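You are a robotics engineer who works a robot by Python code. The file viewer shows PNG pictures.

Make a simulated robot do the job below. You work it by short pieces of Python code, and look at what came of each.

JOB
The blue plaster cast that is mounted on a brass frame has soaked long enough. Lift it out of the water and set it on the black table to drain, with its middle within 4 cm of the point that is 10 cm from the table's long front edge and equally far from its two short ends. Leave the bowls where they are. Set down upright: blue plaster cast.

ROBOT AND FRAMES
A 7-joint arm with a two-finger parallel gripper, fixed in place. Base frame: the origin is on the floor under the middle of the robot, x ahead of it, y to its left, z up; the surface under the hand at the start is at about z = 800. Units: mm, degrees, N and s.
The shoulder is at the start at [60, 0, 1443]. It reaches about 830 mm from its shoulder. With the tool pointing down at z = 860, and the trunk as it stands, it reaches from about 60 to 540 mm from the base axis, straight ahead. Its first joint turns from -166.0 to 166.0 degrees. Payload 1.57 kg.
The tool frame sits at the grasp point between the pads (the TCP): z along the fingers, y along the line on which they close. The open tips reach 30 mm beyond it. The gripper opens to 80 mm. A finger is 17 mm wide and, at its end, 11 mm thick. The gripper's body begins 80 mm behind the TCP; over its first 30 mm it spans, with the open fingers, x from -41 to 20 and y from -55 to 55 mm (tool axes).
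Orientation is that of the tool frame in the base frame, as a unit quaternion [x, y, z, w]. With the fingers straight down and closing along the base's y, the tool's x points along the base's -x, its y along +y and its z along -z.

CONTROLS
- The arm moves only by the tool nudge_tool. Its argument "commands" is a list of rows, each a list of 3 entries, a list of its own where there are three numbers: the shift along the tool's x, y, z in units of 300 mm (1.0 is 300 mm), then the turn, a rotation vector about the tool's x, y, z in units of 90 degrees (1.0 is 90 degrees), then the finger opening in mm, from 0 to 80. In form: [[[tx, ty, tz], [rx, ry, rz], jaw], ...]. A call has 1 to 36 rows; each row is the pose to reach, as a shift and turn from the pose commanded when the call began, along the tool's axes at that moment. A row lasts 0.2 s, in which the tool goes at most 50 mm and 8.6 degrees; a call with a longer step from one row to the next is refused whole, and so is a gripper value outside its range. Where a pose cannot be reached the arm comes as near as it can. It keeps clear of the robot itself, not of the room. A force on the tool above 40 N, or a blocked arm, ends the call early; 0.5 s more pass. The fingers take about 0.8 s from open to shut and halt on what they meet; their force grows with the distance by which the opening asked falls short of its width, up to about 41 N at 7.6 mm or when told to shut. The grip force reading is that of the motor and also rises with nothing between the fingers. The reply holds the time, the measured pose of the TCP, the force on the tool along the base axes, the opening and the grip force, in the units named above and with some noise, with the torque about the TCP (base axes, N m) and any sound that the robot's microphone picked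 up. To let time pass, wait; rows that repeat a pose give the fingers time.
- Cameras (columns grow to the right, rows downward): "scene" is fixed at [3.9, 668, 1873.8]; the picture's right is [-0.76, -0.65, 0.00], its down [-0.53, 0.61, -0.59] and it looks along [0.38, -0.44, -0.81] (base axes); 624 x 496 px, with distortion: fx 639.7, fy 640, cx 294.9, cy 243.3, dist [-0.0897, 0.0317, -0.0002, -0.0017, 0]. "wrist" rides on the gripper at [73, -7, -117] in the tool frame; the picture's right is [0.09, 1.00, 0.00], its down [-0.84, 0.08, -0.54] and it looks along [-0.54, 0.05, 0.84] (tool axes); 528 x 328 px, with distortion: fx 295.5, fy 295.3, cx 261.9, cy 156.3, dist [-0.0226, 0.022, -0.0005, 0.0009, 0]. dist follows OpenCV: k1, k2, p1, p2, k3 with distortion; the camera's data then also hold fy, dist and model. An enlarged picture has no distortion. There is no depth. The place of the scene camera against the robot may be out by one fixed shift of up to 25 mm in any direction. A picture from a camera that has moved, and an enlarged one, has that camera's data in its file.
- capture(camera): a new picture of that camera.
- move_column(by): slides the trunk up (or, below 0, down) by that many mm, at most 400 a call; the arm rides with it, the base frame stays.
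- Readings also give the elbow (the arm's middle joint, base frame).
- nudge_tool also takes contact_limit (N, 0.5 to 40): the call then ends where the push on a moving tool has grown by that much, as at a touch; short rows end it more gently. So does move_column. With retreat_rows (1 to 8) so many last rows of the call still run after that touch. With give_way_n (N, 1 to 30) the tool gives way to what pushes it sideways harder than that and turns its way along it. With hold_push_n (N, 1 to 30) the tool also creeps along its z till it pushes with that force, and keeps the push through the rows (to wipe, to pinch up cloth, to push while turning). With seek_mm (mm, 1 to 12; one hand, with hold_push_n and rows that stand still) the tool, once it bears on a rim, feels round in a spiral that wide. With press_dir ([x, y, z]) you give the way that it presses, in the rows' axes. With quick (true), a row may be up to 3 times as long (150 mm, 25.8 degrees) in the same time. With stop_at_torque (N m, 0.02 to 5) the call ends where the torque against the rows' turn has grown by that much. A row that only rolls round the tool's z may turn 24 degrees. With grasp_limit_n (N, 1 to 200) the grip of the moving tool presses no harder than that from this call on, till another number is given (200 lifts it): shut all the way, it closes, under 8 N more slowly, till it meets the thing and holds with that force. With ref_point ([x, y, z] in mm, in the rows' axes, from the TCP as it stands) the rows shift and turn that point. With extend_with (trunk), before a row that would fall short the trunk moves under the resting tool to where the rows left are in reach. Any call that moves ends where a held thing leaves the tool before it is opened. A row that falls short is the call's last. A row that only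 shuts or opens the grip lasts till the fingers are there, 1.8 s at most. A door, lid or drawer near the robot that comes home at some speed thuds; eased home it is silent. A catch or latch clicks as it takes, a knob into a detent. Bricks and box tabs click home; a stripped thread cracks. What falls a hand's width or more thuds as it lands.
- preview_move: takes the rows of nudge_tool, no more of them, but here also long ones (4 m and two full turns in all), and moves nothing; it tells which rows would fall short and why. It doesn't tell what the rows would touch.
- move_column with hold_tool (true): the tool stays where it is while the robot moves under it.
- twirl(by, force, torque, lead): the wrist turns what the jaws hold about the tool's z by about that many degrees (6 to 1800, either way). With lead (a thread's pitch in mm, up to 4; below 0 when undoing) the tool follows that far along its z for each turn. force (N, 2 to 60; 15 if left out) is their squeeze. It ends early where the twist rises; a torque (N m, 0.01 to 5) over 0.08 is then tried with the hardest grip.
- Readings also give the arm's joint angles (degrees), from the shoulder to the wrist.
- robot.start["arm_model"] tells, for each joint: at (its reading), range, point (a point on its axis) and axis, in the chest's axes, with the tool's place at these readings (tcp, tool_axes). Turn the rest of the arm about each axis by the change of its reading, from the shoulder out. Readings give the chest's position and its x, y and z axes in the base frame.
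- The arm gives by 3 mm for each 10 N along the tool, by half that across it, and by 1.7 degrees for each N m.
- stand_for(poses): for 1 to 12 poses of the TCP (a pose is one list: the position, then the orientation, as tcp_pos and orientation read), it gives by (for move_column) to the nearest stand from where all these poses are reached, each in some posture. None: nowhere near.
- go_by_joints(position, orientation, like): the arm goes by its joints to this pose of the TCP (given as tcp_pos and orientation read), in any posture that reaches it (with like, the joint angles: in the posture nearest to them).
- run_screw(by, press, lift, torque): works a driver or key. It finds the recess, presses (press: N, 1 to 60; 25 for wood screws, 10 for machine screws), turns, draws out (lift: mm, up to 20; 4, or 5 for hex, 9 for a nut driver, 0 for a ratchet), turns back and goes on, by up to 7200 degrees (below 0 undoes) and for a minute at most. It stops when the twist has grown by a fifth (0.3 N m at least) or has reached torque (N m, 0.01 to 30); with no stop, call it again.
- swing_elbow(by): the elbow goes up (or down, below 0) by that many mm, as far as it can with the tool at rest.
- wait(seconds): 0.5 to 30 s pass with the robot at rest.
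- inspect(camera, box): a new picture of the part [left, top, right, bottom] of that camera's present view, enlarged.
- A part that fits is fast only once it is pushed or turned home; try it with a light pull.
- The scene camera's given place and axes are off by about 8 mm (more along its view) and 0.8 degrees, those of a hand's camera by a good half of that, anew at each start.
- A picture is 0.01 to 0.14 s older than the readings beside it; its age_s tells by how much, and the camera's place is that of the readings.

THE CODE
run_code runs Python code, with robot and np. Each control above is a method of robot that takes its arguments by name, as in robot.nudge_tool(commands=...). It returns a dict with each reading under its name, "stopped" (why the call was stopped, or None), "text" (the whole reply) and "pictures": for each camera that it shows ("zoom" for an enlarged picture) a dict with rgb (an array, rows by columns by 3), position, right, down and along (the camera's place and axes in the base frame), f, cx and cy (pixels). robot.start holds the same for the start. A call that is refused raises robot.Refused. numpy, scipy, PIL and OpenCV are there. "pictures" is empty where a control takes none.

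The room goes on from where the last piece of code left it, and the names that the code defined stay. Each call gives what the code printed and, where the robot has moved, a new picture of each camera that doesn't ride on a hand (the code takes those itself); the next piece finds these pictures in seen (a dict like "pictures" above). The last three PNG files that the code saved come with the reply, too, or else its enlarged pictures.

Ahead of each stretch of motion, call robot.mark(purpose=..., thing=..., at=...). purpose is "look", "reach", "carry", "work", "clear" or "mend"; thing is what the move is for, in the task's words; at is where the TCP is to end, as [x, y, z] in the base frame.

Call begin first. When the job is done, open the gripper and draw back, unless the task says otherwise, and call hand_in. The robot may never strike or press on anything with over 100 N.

Request:
begin()

```text
The code runs in /workdir/runs/start0.
clock: 0.0
tcp_pos: [247.3, 331.3, 1028.7]
orientation: [0.0, 1.0, 0.0, -0.001]
contact_force: [0.8, -0.5, 0.6]
ft_torque: [-0.01, 0.01, 0.0]
grip_width: 80.0
gripper_force: 0.1
joint angles: [-60.4, 12.7, 0.0, 101.7, 0.0, -114.4, 60.4]
elbow: [106.8, 81.8, 1157.2]
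trunk travel left (down, up): [-818.0, 172.0]
chest position: [0.1, -0.5, 1443.6]
chest axes: [[1.0, 0.0, 0.0], [0.0, 1.0, 0.0], [0.0, 0.0, 1.0]]
at 0 s; pictures: scene
```

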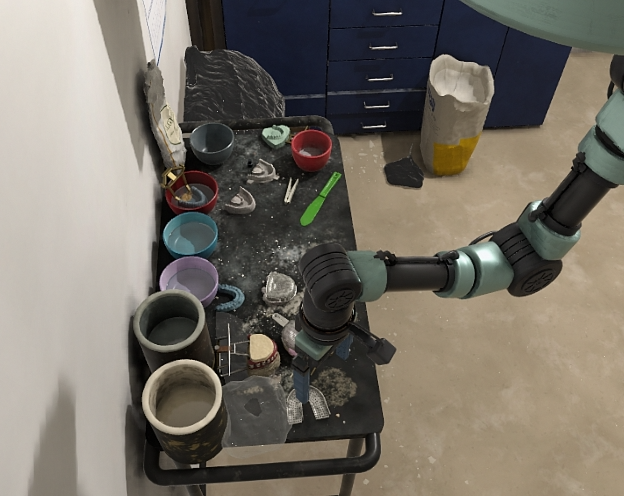

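```python
print(robot.start.keys())
print(robot.start['text'])
print(robot.start['arm_model'])
for k,v in robot.start['pictures'].items():
    print(k,{a:b for a,b in v.items() if a!='rgb'})
r=robot.inspect(camera='scene',box=[140,140,260,240])
print(r['text'])
r2=robot.inspect(camera='scene',box=[120,90,420,490])
r3=robot.capture(camera='wrist')
from PIL import Image
Image.fromarray(r['pictures']['zoom']['rgb']).save('a.png')
Image.fromarray(r2['pictures']['zoom']['rgb']).save('b.png')
Image.fromarray(r3['pictures']['wrist']['rgb']).save('c.png')
```

```text
dict_keys(['stopped', 'text', 'clock', 'tcp_pos', 'orientation', 'contact_force', 'ft_torque', 'grip_width', 'gripper_force', 'joint angles', 'elbow', 'trunk travel left (down, up)', 'chest position', 'chest axes', 'pictures', 'arm_model'])
clock: 0.0
tcp_pos: [247.3, 331.3, 1028.7]
orientation: [0.0, 1.0, 0.0, -0.001]
contact_force: [0.8, -0.5, 0.6]
ft_torque: [-0.01, 0.01, 0.0]
grip_width: 80.0
gripper_force: 0.1
joint angles: [-60.4, 12.7, 0.0, 101.7, 0.0, -114.4, 60.4]
elbow: [106.8, 81.8, 1157.2]
trunk travel left (down, up): [-818.0, 172.0]
chest position: [0.1, -0.5, 1443.6]
chest axes: [[1.0, 0.0, 0.0], [0.0, 1.0, 0.0], [0.0, 0.0, 1.0]]
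{'at': [-60.35, 12.69, -0.05, 101.74, 0.01, -114.43, 60.39], 'range': [[-164.0, 164.0], [-66.0, 124.0], [-147.0, 147.0], [2.0, 147.0], [-164.0, 164.0], [-115.0, 115.0], [-172.0, 172.0]], 'point': [[60.0, 0.0, 90.0], [60.0, 0.0, 0.0], [69.8, 17.2, -87.8], [107.2, 82.9, -286.0], [156.5, 169.8, -273.8], [248.3, 331.3, -189.5], [248.3, 331.3, -259.5]], 'axis': [[0.0, 0.0, -1.0], [0.8691, -0.4947, 0.0], [0.1087, 0.191, -0.9756], [0.8695, -0.494, 0.0002], [0.4497, 0.7916, 0.4137], [0.8695, -0.4939, 0.0001], [0.0001, 0.0, -1.0]], 'slides': [False, False, False, False, False, False, False], 'tcp': [248.3, 331.3, -414.5], 'tool_axes': [[-1.0, -0.0001, -0.0001], [-0.0001, 1.0, 0.0], [0.0001, 0.0, -1.0]]}
scene {'position': array([   3.9,  668. , 1873.8]), 'right': array([-0.7571, -0.6533,  0.    ]), 'down': array([-0.5292,  0.6134, -0.5863]), 'along': array([ 0.383 , -0.4439, -0.8101]), 'f': 639.7, 'cx': 294.9, 'cy': 243.3, 'fy': 640.0, 'dist': array([-0.0897,  0.0317, -0.0002, -0.0017,  0.    ]), 'model': 'radial', 'age_s': 0.04}
wrist {'position': array([ 174. ,  324.2, 1145.8]), 'right': array([-9.220e-02,  9.957e-01,  3.000e-04]), 'down': array([0.837 , 0.0773, 0.5417]), 'along': array([ 0.5393,  0.0502, -0.8406]), 'f': 295.5, 'cx': 261.9, 'cy': 156.3, 'fy': 295.3, 'dist': array([-0.0226,  0.022 , -0.0005,  0.0009,  0.    ]), 'model': 'radial', 'age_s': 0.025}
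4.93 times; it has an f, cx and cy of its own
at 0 s; pictures: a.png, b.png, c.png
```

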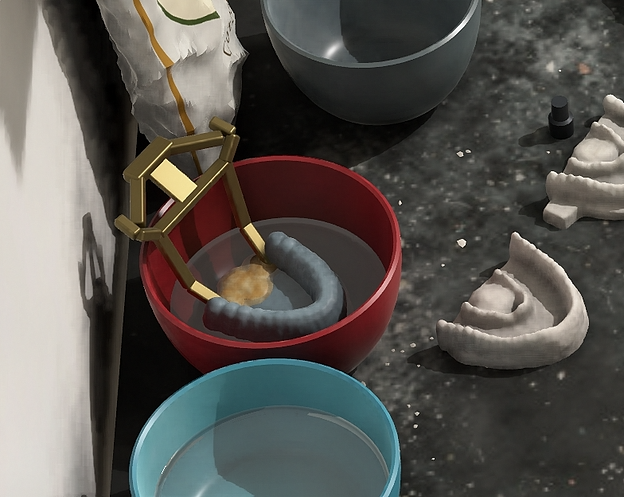

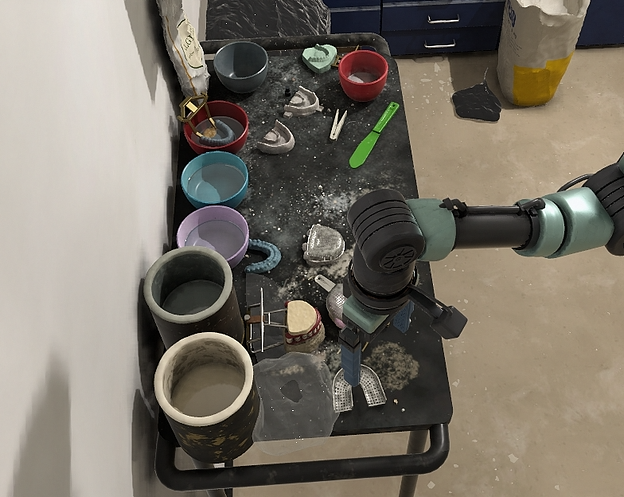

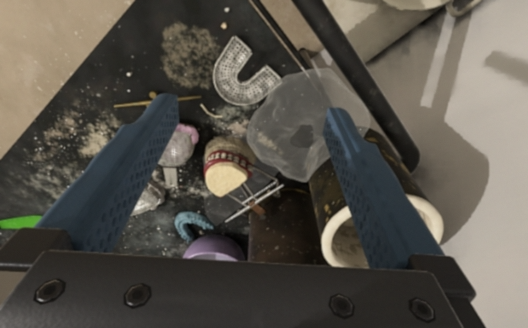

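```python
import cv2
from scipy.spatial.transform import Rotation as Rot
def ray(p,u,v):
    fy=p.get('fy',p['f'])
    if p.get('dist') is not None and np.any(p['dist']):
        K=np.array([[p['f'],0,p['cx']],[0,fy,p['cy']],[0,0,1]])
        x,y=cv2.undistortPoints(np.array([[[u,v]]],float),K,np.array(p['dist']))[0,0]
    else:
        x=(u-p['cx'])/p['f'];y=(v-p['cy'])/fy
    d=p['right']*x+p['down']*y+p['along']
    return np.array(p['position'],float),d/np.linalg.norm(d)
def onz(p,u,v,z):
    o,d=ray(p,u,v); return o+d*(z-o[2])/d[2]
def proj(p,P):
    P=np.atleast_2d(P)-p['position']
    c=np.stack([P@p['right'],P@p['down'],P@p['along']],1)
    fy=p.get('fy',p['f'])
    K=np.array([[p['f'],0,p['cx']],[0,fy,p['cy']],[0,0,1]])
    D=np.array(p['dist']) if p.get('dist') is not None else np.zeros(5)
    return cv2.projectPoints(c,np.zeros(3),np.zeros(3),K,D)[0][:,0]
def tri(obs):
    A=np.zeros((3,3));b=np.zeros(3);rs=[]
    for p,u,v in obs:
        o,d=ray(p,u,v);M=np.eye(3)-np.outer(d,d);A+=M;b+=M@o;rs.append((o,M))
    X=np.linalg.solve(A,b)
    return X,[np.linalg.norm(M@(X-o)) for o,M in rs]
def zoom(cam,box,name=None,s=1):
    r=robot.inspect(camera=cam,box=box);p=r['pictures']['zoom']
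    if name:
        im=Image.fromarray(p['rgb'])
        if s!=1: im=im.resize((int(im.width*s),int(im.height*s)),Image.LANCZOS)
        im.save(name)
    return p
np.set_printoptions(precision=3,suppress=True)
S0=robot.start['pictures']['scene'];W0=r3['pictures']['wrist']
Z0=r['pictures']['zoom']
print({a:b for a,b in Z0.items() if a!='rgb'})
Z1=zoom('scene',[150,155,230,219],'a.png',2)
Z2=zoom('scene',[170,95,370,255],'b.png',2)
Z3=zoom('scene',[130,290,390,496],'c.png',2)
print({a:b for a,b in Z1.items() if a!='rgb'})
for uv in [(383,432),(335,132),(200,446),(191,192),(360,280)]:
    print(uv,onz(S0,*uv,800))
```

```text
{'position': array([   3.9,  668. , 1873.8]), 'right': array([-0.757, -0.653,  0.   ]), 'down': array([-0.529,  0.613, -0.586]), 'along': array([ 0.383, -0.444, -0.81 ]), 'f': 3156.5, 'cx': 782.4, 'cy': 512.6, 'age_s': 0.04}
{'position': array([   3.9,  668. , 1873.8]), 'right': array([-0.757, -0.653,  0.   ]), 'down': array([-0.529,  0.613, -0.586]), 'along': array([ 0.383, -0.444, -0.81 ]), 'f': 4928.9, 'cx': 1123.0, 'cy': 683.8, 'age_s': 0.04}
(383, 432) [134.692 283.921 800.   ]
(335, 132) [ 652.696 -230.15   800.   ]
(200, 446) [355.78  506.787 800.   ]
(191, 192) [776.148 123.558 800.   ]
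(360, 280) [354.398  63.162 800.   ]
at 0 s; pictures: a.png, b.png, c.png
```

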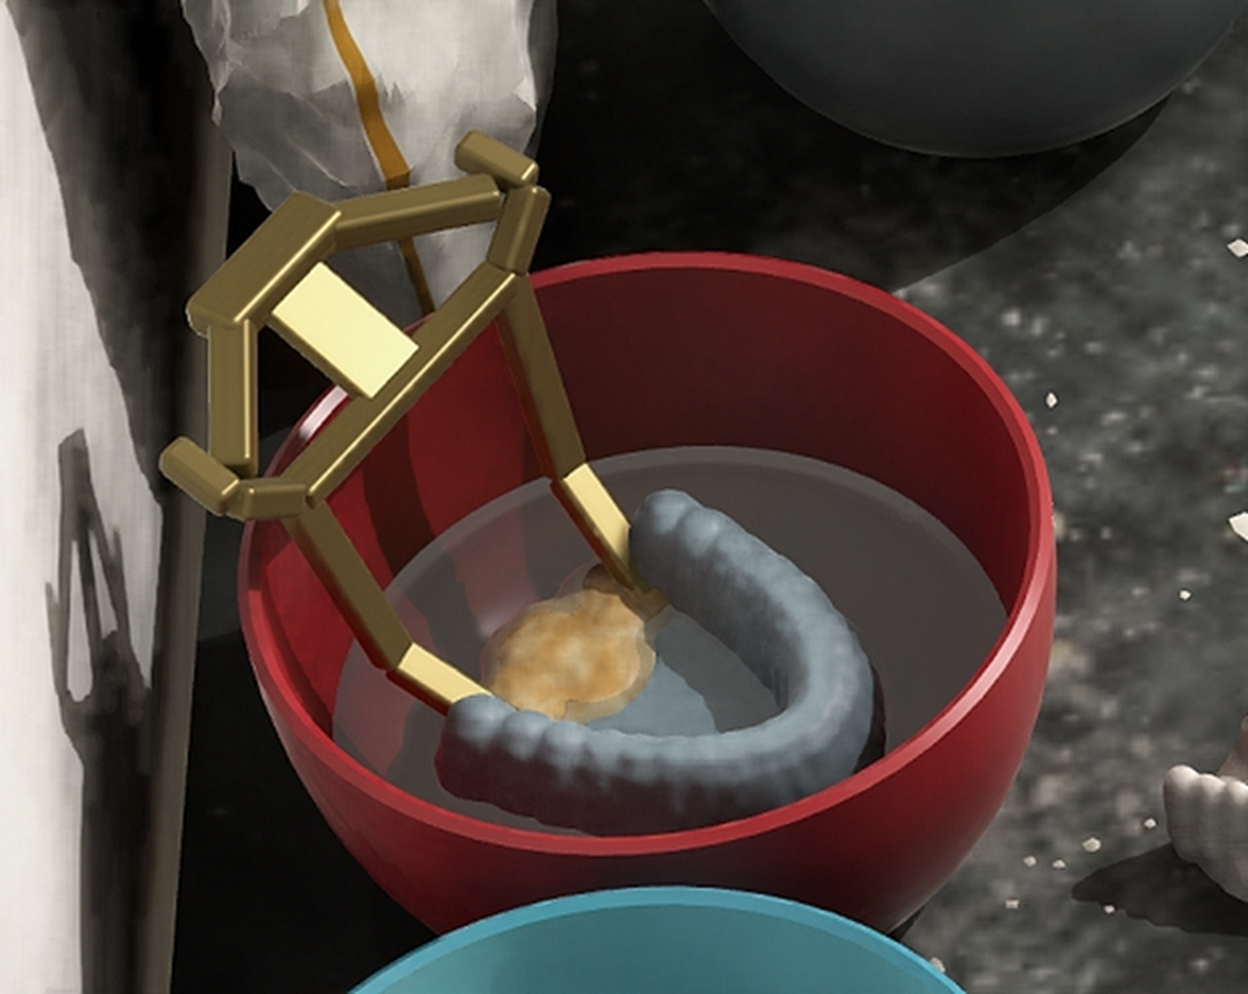

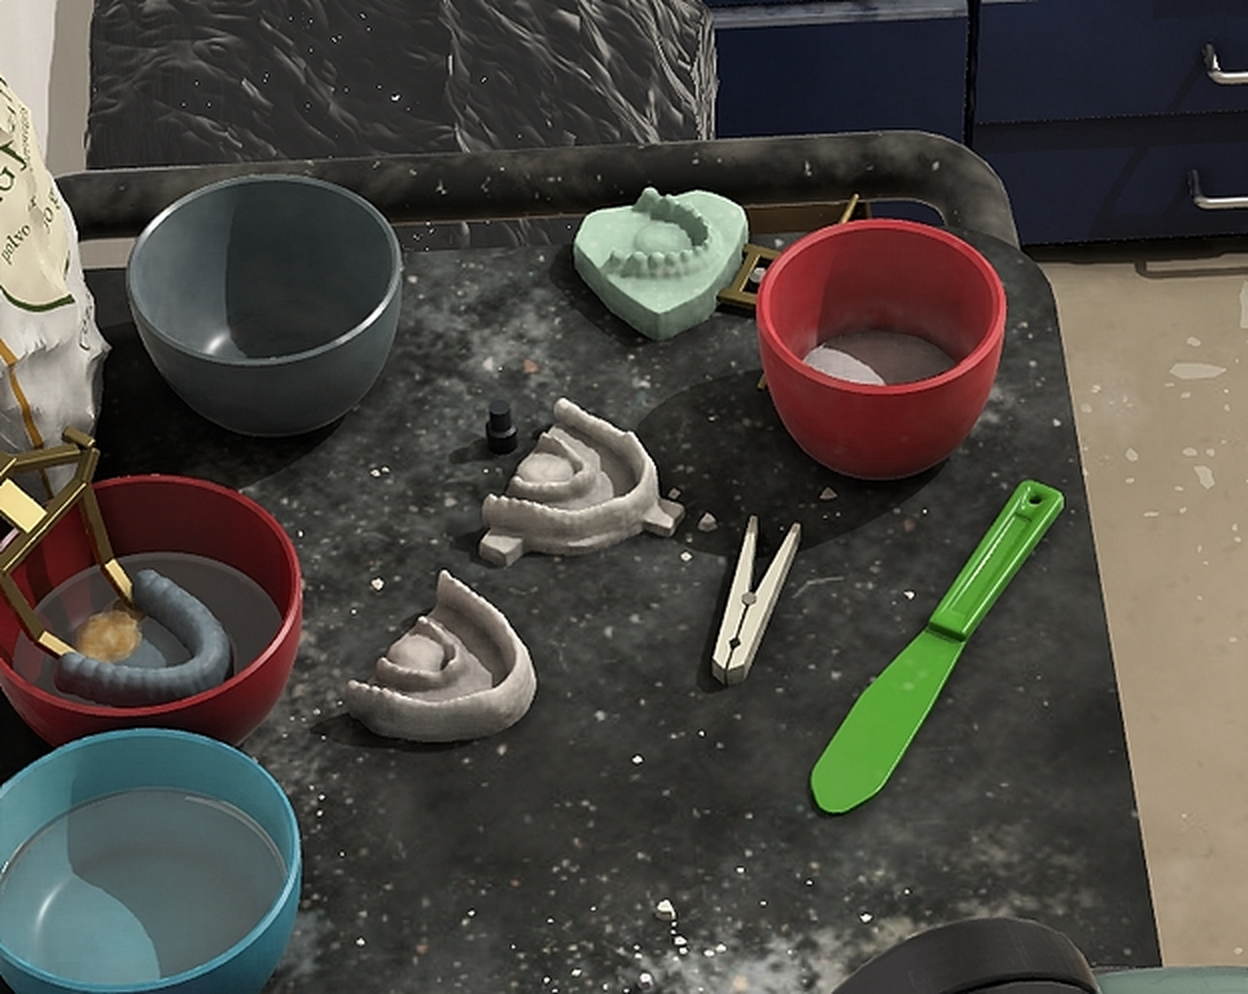

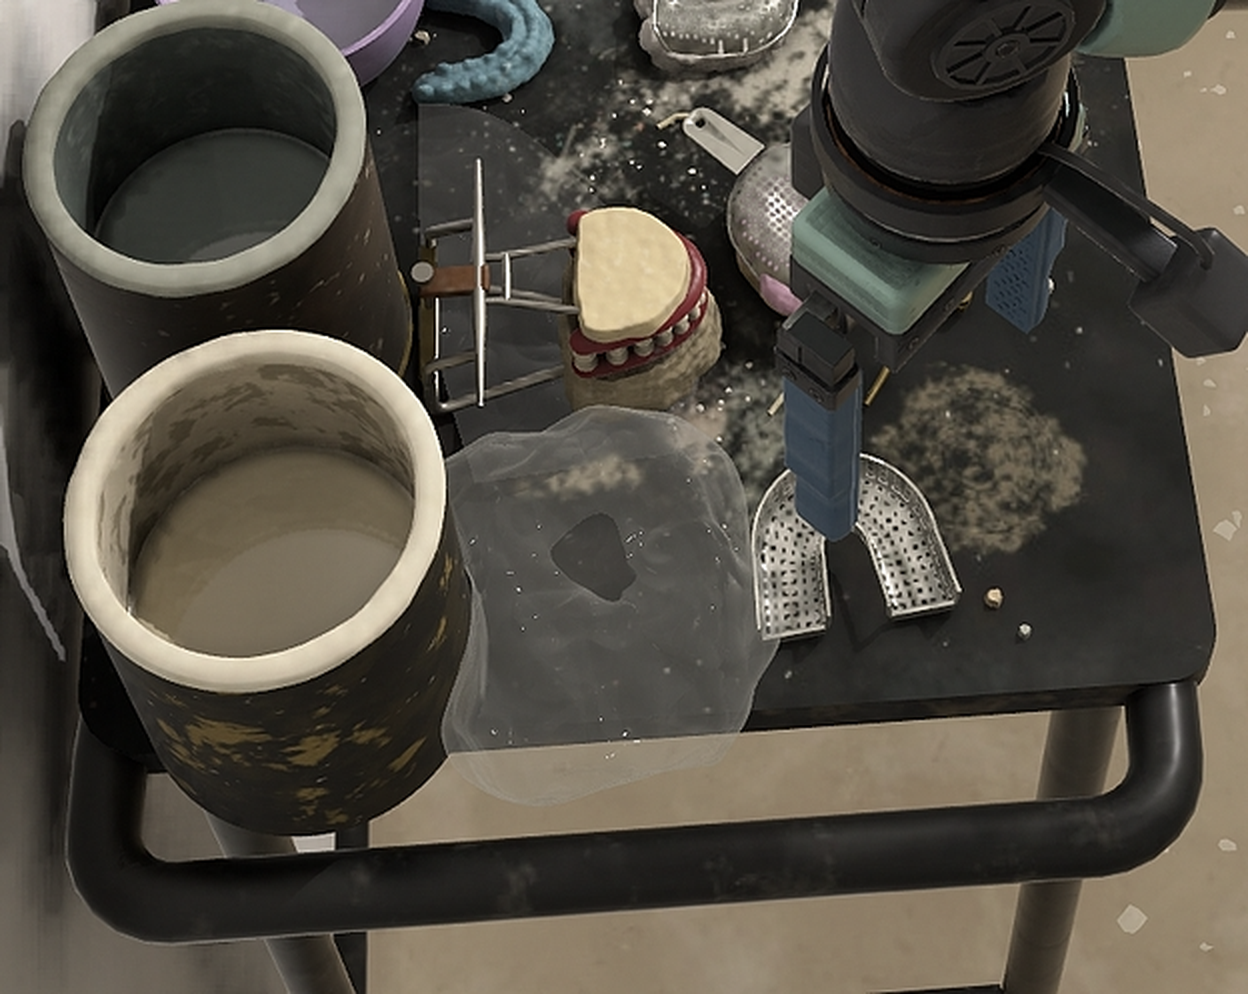

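```python
W1=zoom('wrist',[130,0,330,125],'a.png',2)
W2=zoom('wrist',[0,0,264,164],'b.png',2)
W3=zoom('wrist',[0,100,264,264],'c.png',2)
print(W1['rgb'].shape)
for z in [860,880,900,920]:
    print(z,[onz(Z1,u/2,v/2,z) for u,v in [(300,490),(510,275),(210,315),(320,205)]])
for z in [860,870,880]:
    pts=np.array([onz(Z1,u/2,v/2,z) for u,v in [(238,570),(1057,520),(690,252),(600,855),(330,770),(950,740),(940,325)]])
    A=np.c_[2*pts[:,:2],np.ones(len(pts))];s=np.linalg.lstsq(A,(pts[:,:2]**2).sum(1),rcond=None)[0]
    print(z,s[:2],np.sqrt(s[2]+s[0]**2+s[1]**2))
```

```text
(328, 528, 3)
860 [array([779.153, 173.687, 860.   ]), array([786.217, 128.065, 860.   ]), array([812.064, 160.124, 860.   ]), array([815.72, 136.3 , 860.  ])]
880 [array([763.859, 183.438, 880.   ]), array([770.784, 138.717, 880.   ]), array([796.121, 170.144, 880.   ]), array([799.705, 146.79 , 880.   ])]
900 [array([748.565, 193.19 , 900.   ]), array([755.351, 149.369, 900.   ]), array([780.178, 180.163, 900.   ]), array([783.69 , 157.279, 900.   ])]
920 [array([733.271, 202.942, 920.   ]), array([739.917, 160.02 , 920.   ]), array([764.234, 190.182, 920.   ]), array([767.674, 167.768, 920.   ])]
860 [735.86  150.004] 54.405660259736166
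870 [728.64  155.113] 53.8690094384646
880 [721.42  160.223] 53.33235861720686
at 0 s; pictures: a.png, b.png, c.png
```

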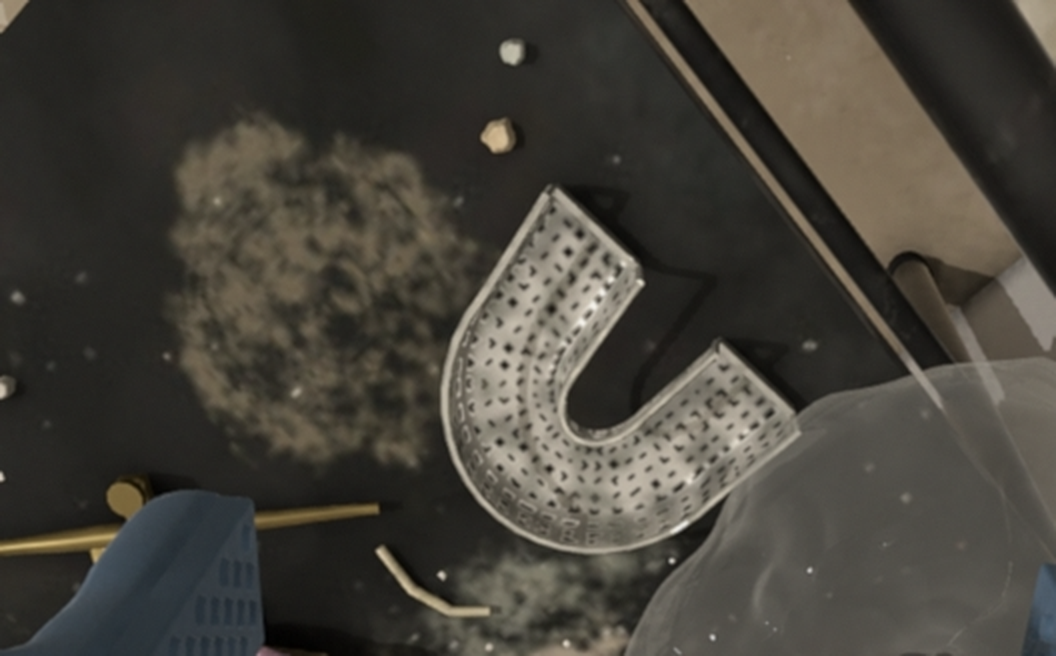

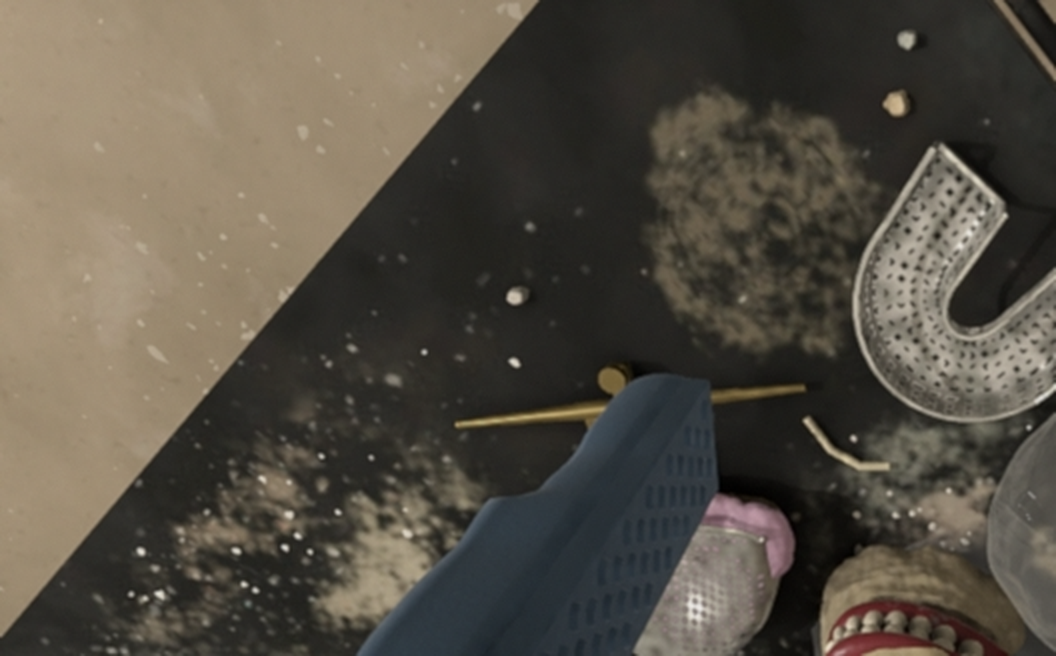

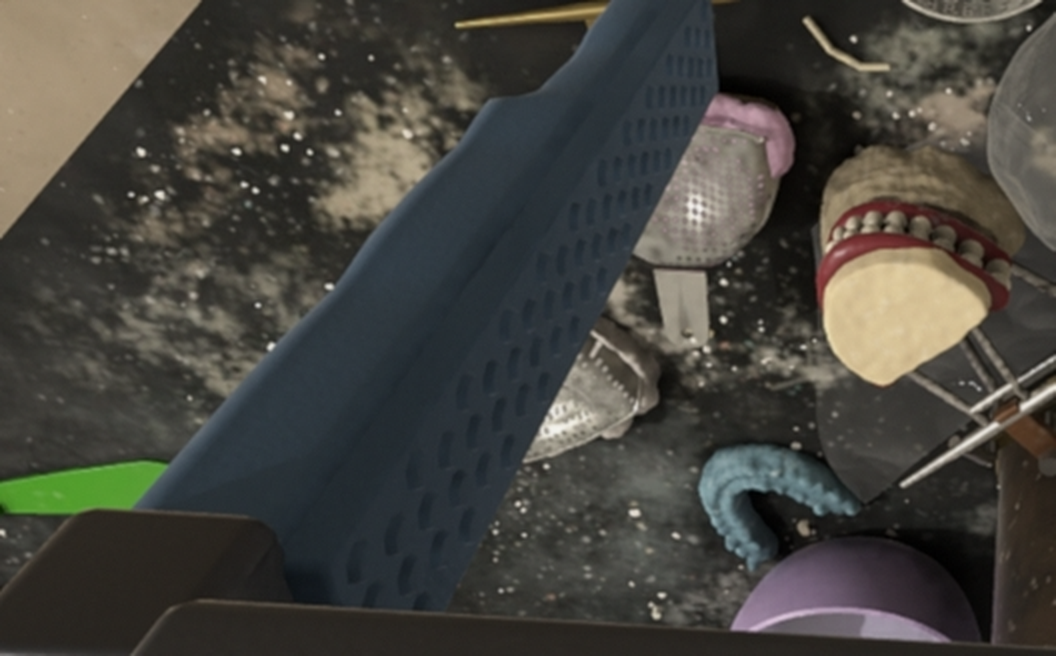

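```python
pairs=[((Z3,993,598),(W1,498,135)),((Z3,1024,631),(W1,512,51)),((Z3,771,413),(W1,380,549)),((Z3,868,403),(W1,378,509)),((Z3,787,674),(W1,810,346)),((Z3,700,122),(W3,687,335)),((Z3,416,94),(W3,860,508))]
for a,b in pairs:
    A=(a[0],a[1]/2,a[2]/2);B=(b[0],b[1]/2,b[2]/2)
    print(onz(*A,802),onz(*B,802),tri([A,B]))
print('front edge wrist',[onz(W2,u/2,v/2,800) for u,v in [(540,0),(2,636),(280,307)]])
print('front edge scene',[onz(Z3,u/2,v/2,800) for u,v in [(1216,625),(1127,60)]],[onz(Z2,u/2,v/2,800) for u,v in [(1162,965),(1055,295)]])
print('near end',[onz(Z3,u/2,v/2,800) for u,v in [(1160,683),(760,708)]],[onz(W1,u/2,v/2,800) for u,v in [(620,0),(900,370)]])
print('far end',[onz(Z2,u/2,v/2,800) for u,v in [(410,251),(570,244),(90,268),(945,226)]])
Z4=zoom('scene',[290,390,390,470],'a.png',2)
Z5=zoom('scene',[270,105,350,169],'b.png',2)
```

```text
[212.618 312.748 802.   ] [230.939 288.553 802.   ] (array([242.032, 276.086, 689.68 ]), [np.float64(7.46722303357956), np.float64(7.467223033579548)])
[196.338 315.08  802.   ] [215.043 290.996 802.   ] (array([222.953, 278.406, 686.615]), [np.float64(6.0150681621884825), np.float64(6.015068162188422)])
[321.926 311.074 802.   ] [325.015 262.624 802.   ] (array([383.108, 244.525, 638.674]), [np.float64(16.079556057442566), np.float64(16.07955605744258)])
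[296.59  283.812 802.   ] [314.957 262.341 802.   ] (array([314.235, 265.684, 776.215]), [np.float64(12.673744675356204), np.float64(12.673744675356001)])
[251.28  383.513 802.   ] [267.894 358.371 802.   ] (array([275.184, 365.356, 739.897]), [np.float64(9.387407384760964), np.float64(9.387407384760989)])
[426.645 234.501 802.   ] [455.15  216.265 802.   ] (array([412.938, 241.163, 846.514]), [np.float64(10.733297193197755), np.float64(10.733297193197835)])
[523.018 300.456 802.   ] [539.897 280.668 802.   ] (array([526.701, 291.057, 806.333]), [np.float64(10.970330466516396), np.float64(10.970330466516232)])
front edge wrist [array([214.921, 195.247, 800.   ]), array([434.33 , -21.432, 800.   ]), array([304.568, 106.633, 800.   ])]
front edge scene [array([144.985, 266.832, 800.   ]), array([313.747,  97.131, 800.   ])] [array([402.901,   9.85 , 800.   ]), array([ 623.627, -210.99 ,  800.   ])]
near end [array([147.598, 297.48 , 800.   ]), array([250.968, 398.717, 800.   ])] [array([204.159, 311.931, 800.   ]), array([271.889, 379.418, 800.   ])]
far end [array([825.303, -68.009, 800.   ]), array([ 781.459, -110.834,  800.   ]), array([911.432,  18.373, 800.   ]), array([ 678.746, -212.368,  800.   ])]
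at 0 s; pictures: a.png, b.png
```

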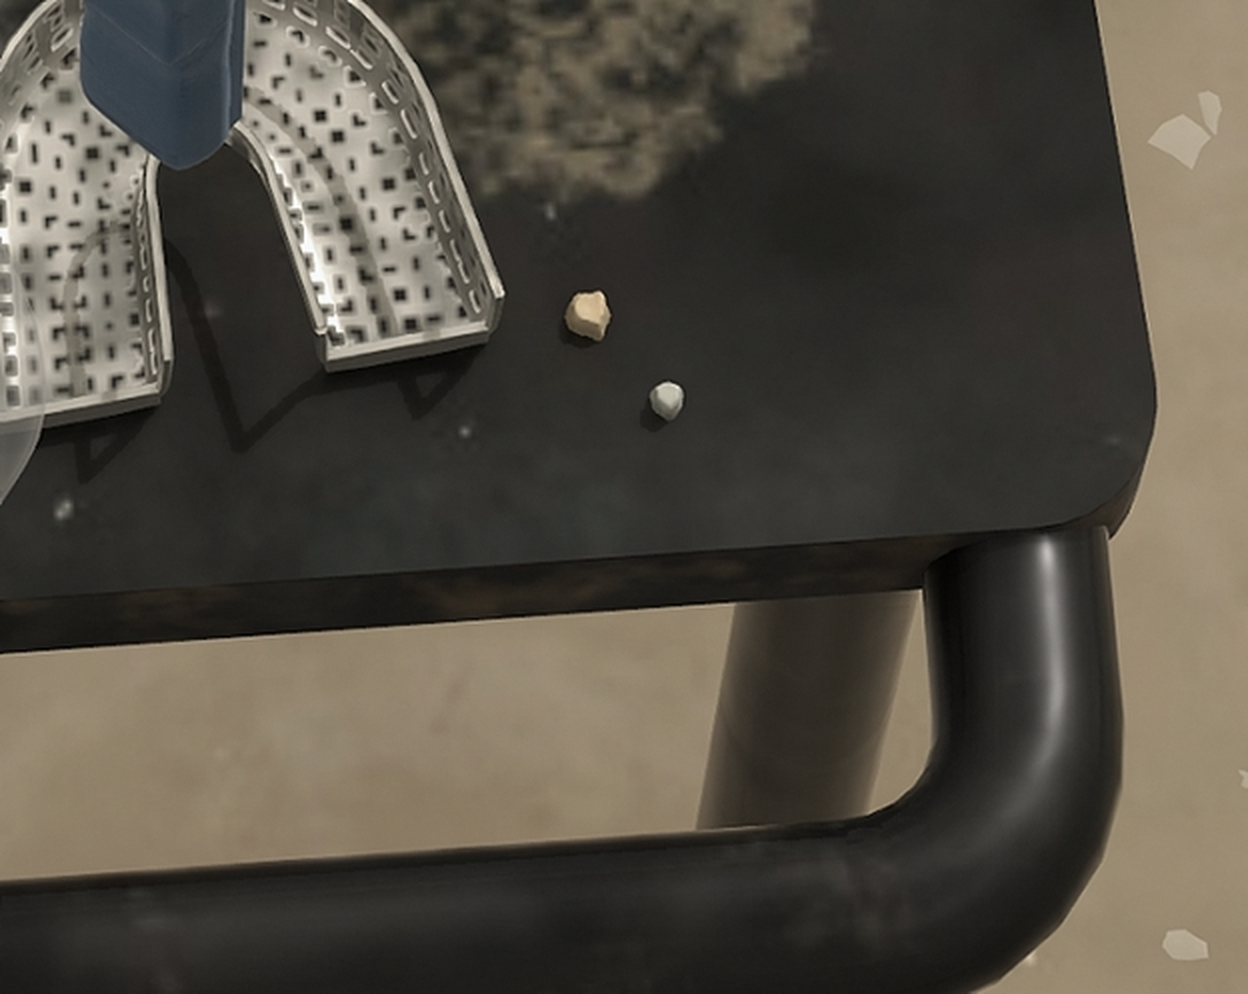

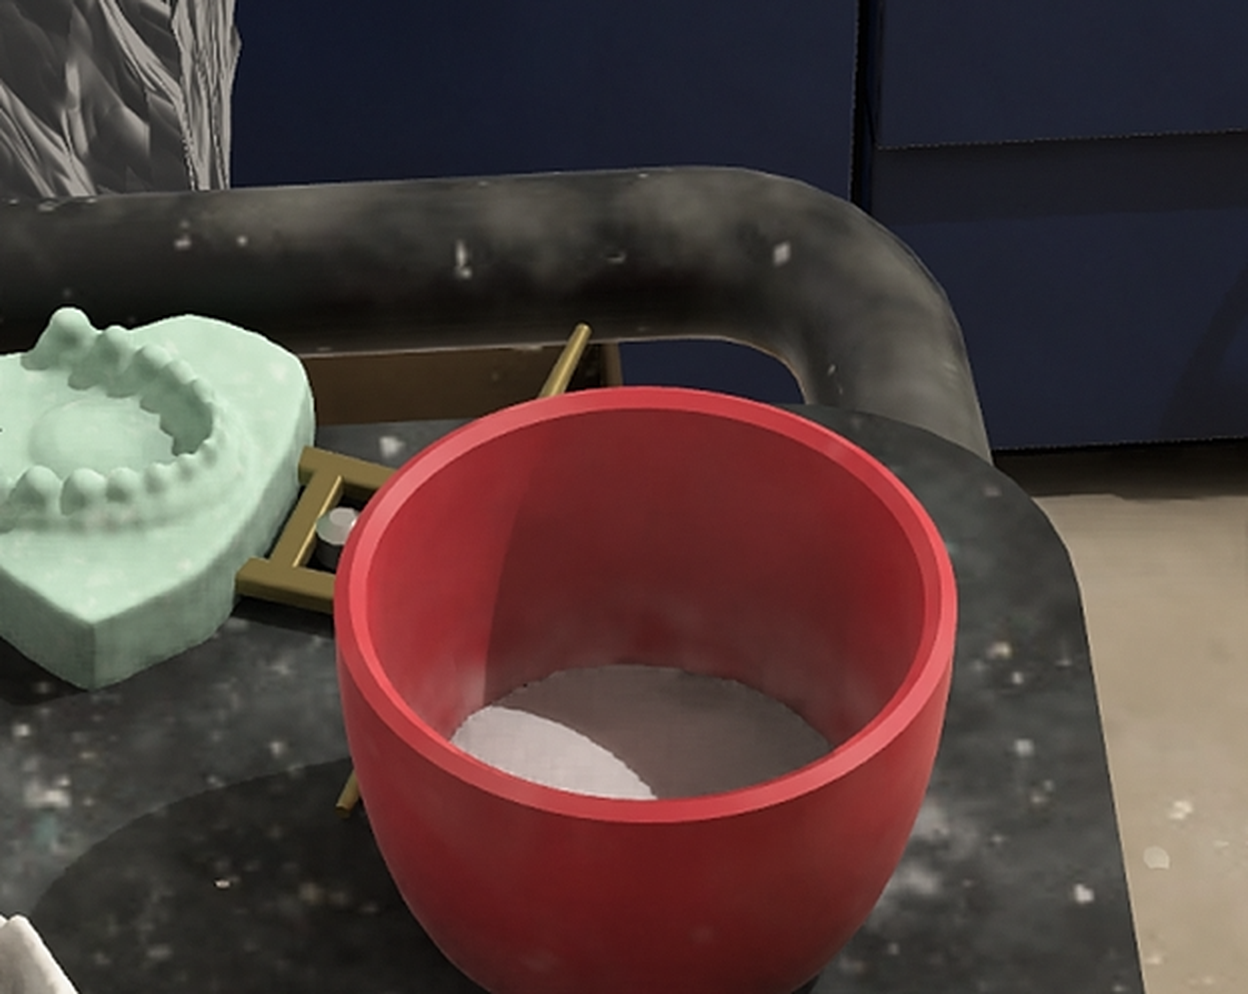

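```python
U=np.array([1,-1,0])/2**.5;V=np.array([1,1,0])/2**.5
def uv(P): return np.array([P@U,P@V,P[2]])
print('back edge',uv(onz(Z3,40,350,800)),uv(onz(Z3,50,220,800)),uv(onz(Z1,85,495,800)),uv(onz(Z1,115,100,800)))
print('wall line',uv(onz(Z1,42,495,800)),uv(onz(Z1,72,495,800)))
a=np.radians(8.7);f=np.array([np.cos(a),np.sin(a),0]);n=np.array([-np.sin(a),np.cos(a),0])
prs={'top':((210,315),(320,205)),'cross':((300,490),(510,275)),'knee':((400,660),(570,472)),'pin_out':((175,455),(470,148)),'pin_in':((228,497),(525,175)),'arch':((470,715),(665,505)),'plate_top':((271,317),(319,263)),'plate_bot':((368,398),(417,346)),'corner':((245,503),(535,195))}
for zc in [870,885,900]:
  C=(onz(Z1,150,245,zc)+onz(Z1,255,137.5,zc))/2
  print('zc',zc,C)
  for k,(p1,p2) in prs.items():
    o,d1=ray(Z1,p1[0]/2,p1[1]/2);_,d2=ray(Z1,p2[0]/2,p2[1]/2)
    e1=d1/-d1[2];e2=d2/-d2[2]
    h=((C-o)@n)/((e1+e2)/2@n)
    P1=o+h*e1;P2=o+h*e2;M=(P1+P2)/2
    print('  ',k,'s %.1f z %.1f w %.1f az %.1f'%((M-C)@f,M[2],np.linalg.norm(P1-P2),np.degrees(np.arctan2(*(P1-P2)[[1,0]]))-90),uv(P1))
  o,d=ray(Z1,415,357);P=o+d*((C-o)@n)/(d@n);print('   front',(P-C)@f,P[2])
tcp=np.array(robot.start['tcp_pos'])
print(proj(Z3,[tcp+[0,45.5,-30],tcp+[0,-45.5,-30]])*2)
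print(proj(W0,[tcp+[0,40,-30],tcp+[0,-40,-30]]))
Z6=zoom('scene',[100,40,300,280],'a.png',2)
Z7=zoom('scene',[285,325,385,405],'b.png',2)
Z8=zoom('scene',[230,200,360,310],'c.png',2)
```

```text
back edge [-83.609 703.291 800.   ] [ 16.297 702.141 800.   ] [390.811 699.619 800.   ] [538.617 698.144 800.   ]
wall line [391.684 711.481 800.   ] [391.075 703.206 800.   ]
zc 870 [775.003 155.977 870.   ]
   top s 21.9 z 881.6 w 23.6 az 8.7 [441.164 682.917 881.6  ]
   cross s 0.0 z 870.0 w 45.7 az 8.8 [419.274 671.8   870.   ]
   knee s -7.5 z 836.5 w 39.4 az 10.5 [417.022 663.411 836.501]
   pin_out s 12.2 z 879.3 w 64.9 az 9.7 [418.459 686.875 879.306]
   pin_in s 3.2 z 877.7 w 67.1 az 10.7 [411.916 679.806 877.707]
   arch s -21.8 z 836.1 w 44.3 az 9.4 [406.807 653.598 836.135]
   plate_top s 17.5 z 878.2 w 11.2 az 12.1 [443.361 675.404 878.151]
   plate_bot s 2.2 z 870.7 w 10.9 az 9.9 [434.525 663.187 870.663]
   corner s 1.2 z 876.2 w 64.6 az 10.0 [411.982 677.797 876.245]
   front -67.68957095568075 842.9502648167636
zc 885 [763.481 163.628 885.   ]
   top s 21.6 z 896.4 w 23.2 az 8.7 [427.555 679.812 896.427]
   cross s 0.0 z 885.0 w 45.0 az 8.8 [405.992 668.861 885.   ]
   knee s -7.4 z 852.0 w 38.8 az 10.5 [403.773 660.597 852.001]
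   pin_out s 12.0 z 894.2 w 63.9 az 9.7 [405.188 683.71  894.167]
   pin_in s 3.2 z 892.6 w 66.1 az 10.7 [398.743 676.747 892.592]
   arch s -21.5 z 851.6 w 43.6 az 9.4 [393.71  650.93  851.641]
   plate_top s 17.2 z 893.0 w 11.0 az 12.1 [429.719 672.41  893.029]
   plate_bot s 2.1 z 885.7 w 10.8 az 9.9 [421.015 660.377 885.653]
   corner s 1.2 z 891.2 w 63.6 az 10.0 [398.808 674.768 891.152]
   front -66.67807109083196 858.3544748463994
zc 900 [751.958 171.279 900.   ]
   top s 21.2 z 911.3 w 22.9 az 8.7 [413.945 676.706 911.253]
   cross s 0.0 z 900.0 w 44.3 az 8.8 [392.71  665.921 900.   ]
   knee s -7.3 z 867.5 w 38.2 az 10.5 [390.524 657.783 867.502]
   pin_out s 11.8 z 909.0 w 62.9 az 9.7 [391.918 680.545 909.028]
   pin_in s 3.1 z 907.5 w 65.1 az 10.7 [385.571 673.688 907.477]
   arch s -21.2 z 867.1 w 42.9 az 9.4 [380.614 648.263 867.148]
   plate_top s 16.9 z 907.9 w 10.8 az 12.1 [416.076 669.417 907.908]
   plate_bot s 2.1 z 900.6 w 10.6 az 9.9 [407.504 657.566 900.643]
   corner s 1.2 z 906.1 w 62.7 az 10.0 [385.635 671.739 906.058]
   front -65.66657122598336 873.7586848760355
[[810.312 445.625]
 [994.051 244.669]]
[[333.424 130.108]
 [189.688 118.199]]
at 0 s; pictures: a.png, b.png, c.png
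```

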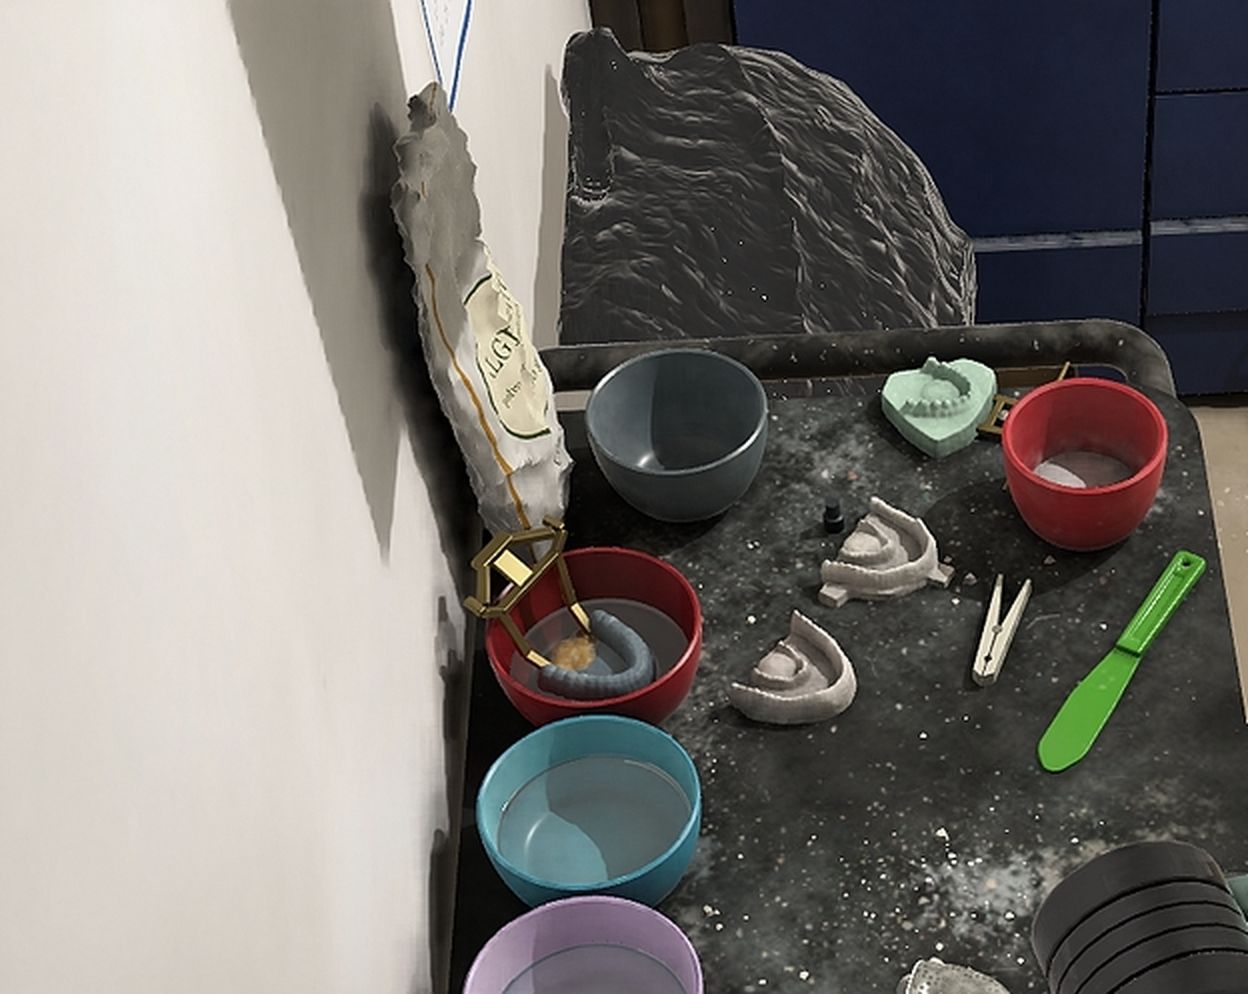

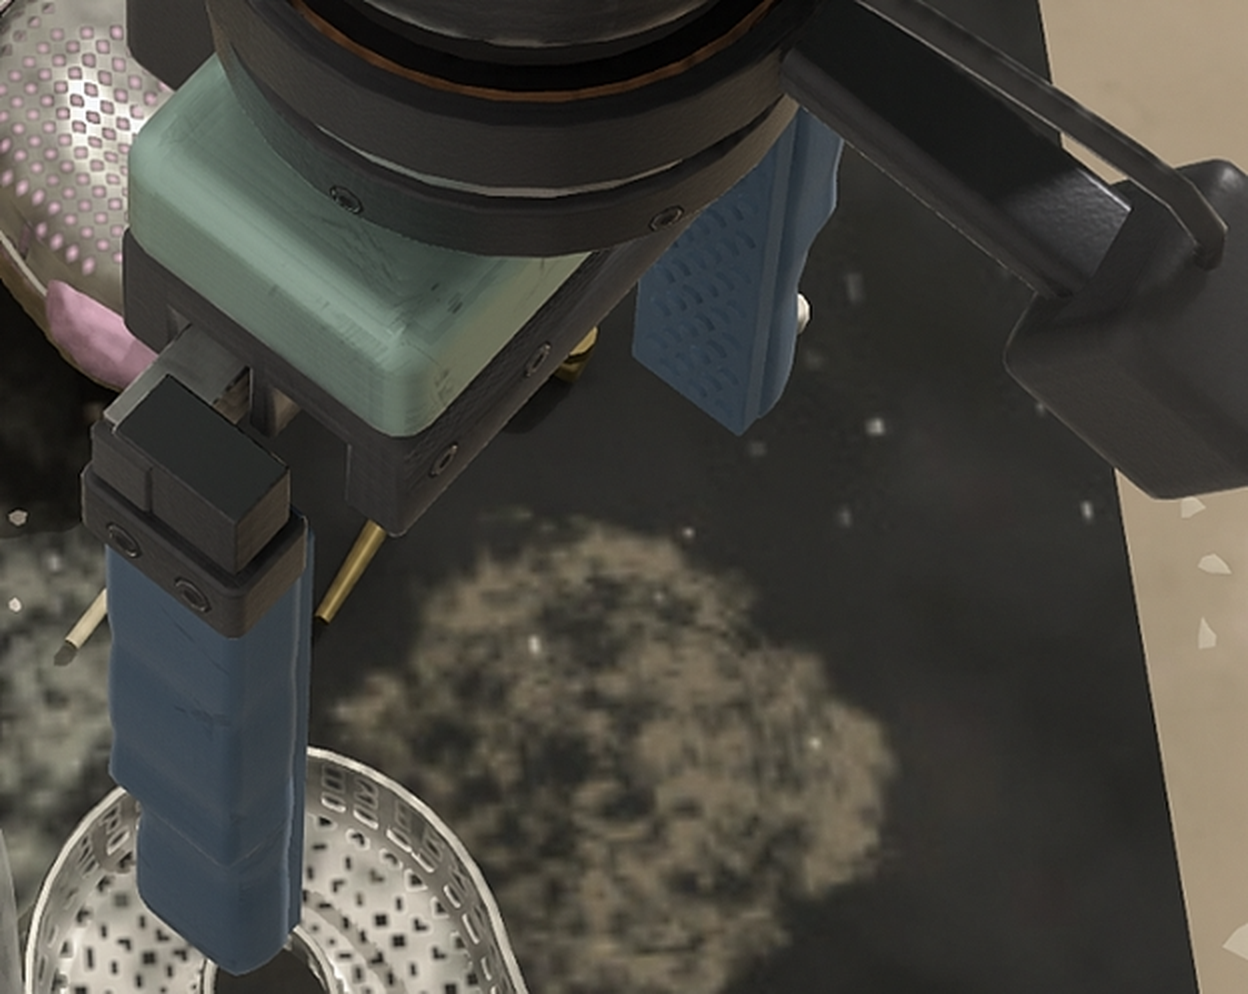

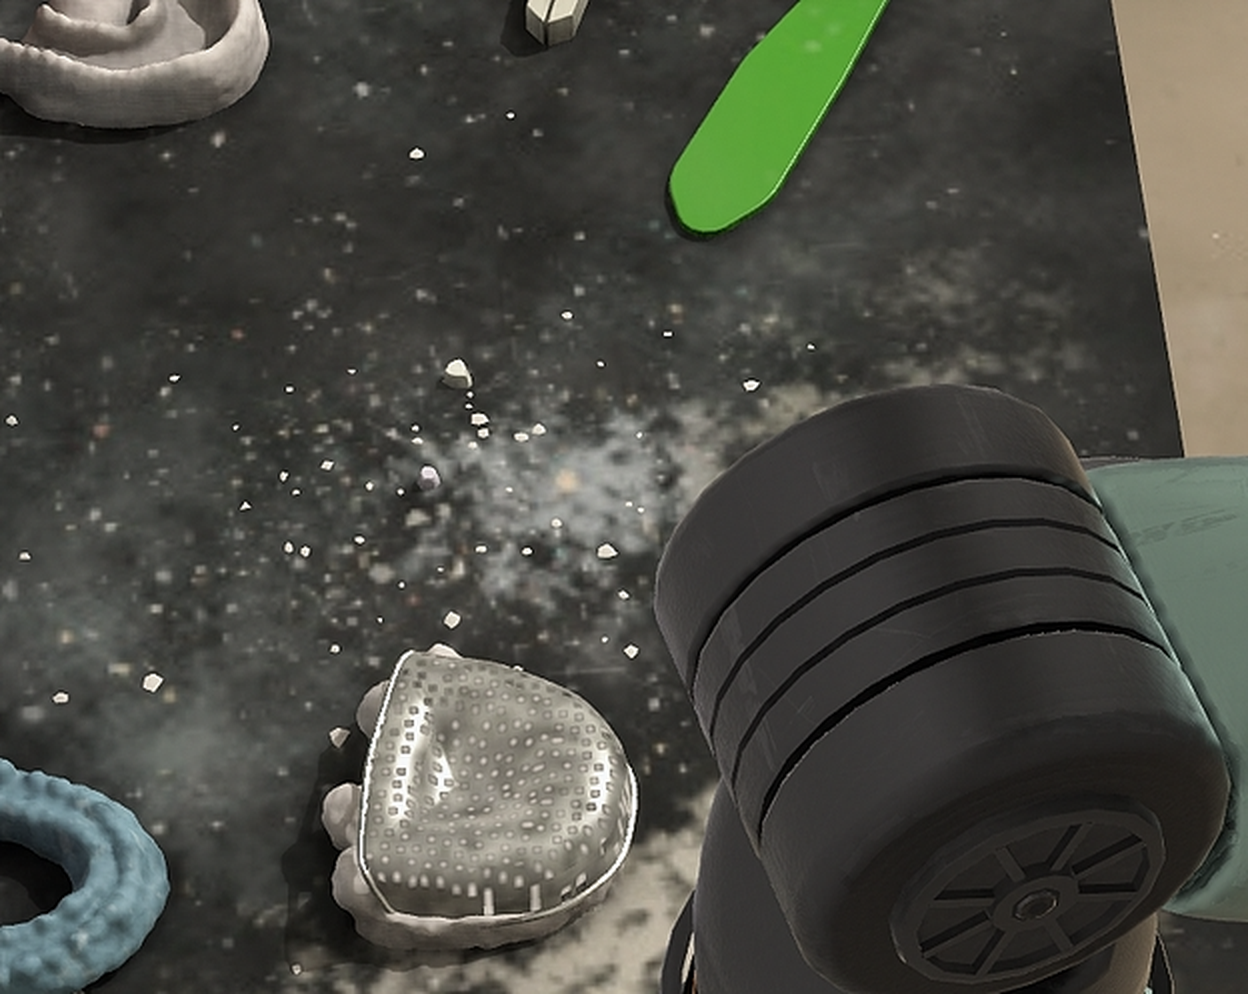

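```python
def Rtool(az,tilt):
    a=np.radians(az);t=np.radians(tilt)
    f=np.array([np.cos(a),np.sin(a),0]);n=np.array([-np.sin(a),np.cos(a),0])
    z=f*np.sin(t)+np.array([0,0,-np.cos(t)]);x=-n;y=np.cross(z,x)
    return Rot.from_matrix(np.c_[x,y,z])
G=np.array([804,134,877.])
for t in [30,35,38,40,42,45,50]:
    R=Rtool(9.5,t);P=G-20*R.as_matrix()[:,2]
    print(t,P,robot.stand_for(poses=[list(P)+list(R.as_quat())])['text'])
F1=zoom('wrist',[130,75,230,137],'a.png',2)
F2=zoom('wrist',[285,90,385,152],'b.png',2)
Z9=zoom('scene',[380,0,624,320],'c.png',1.5)
```

```text
30 [794.137 132.35  894.321] by: None
35 [792.686 132.107 893.383] by: None
38 [791.856 131.968 892.76 ] by: None
40 [791.321 131.878 892.321] by: None
42 [790.801 131.791 891.863] by: None
45 [790.052 131.666 891.142] by: None
50 [788.889 131.471 889.856] by: -400.0
at 0 s; pictures: scene, a.png, b.png, c.png
```

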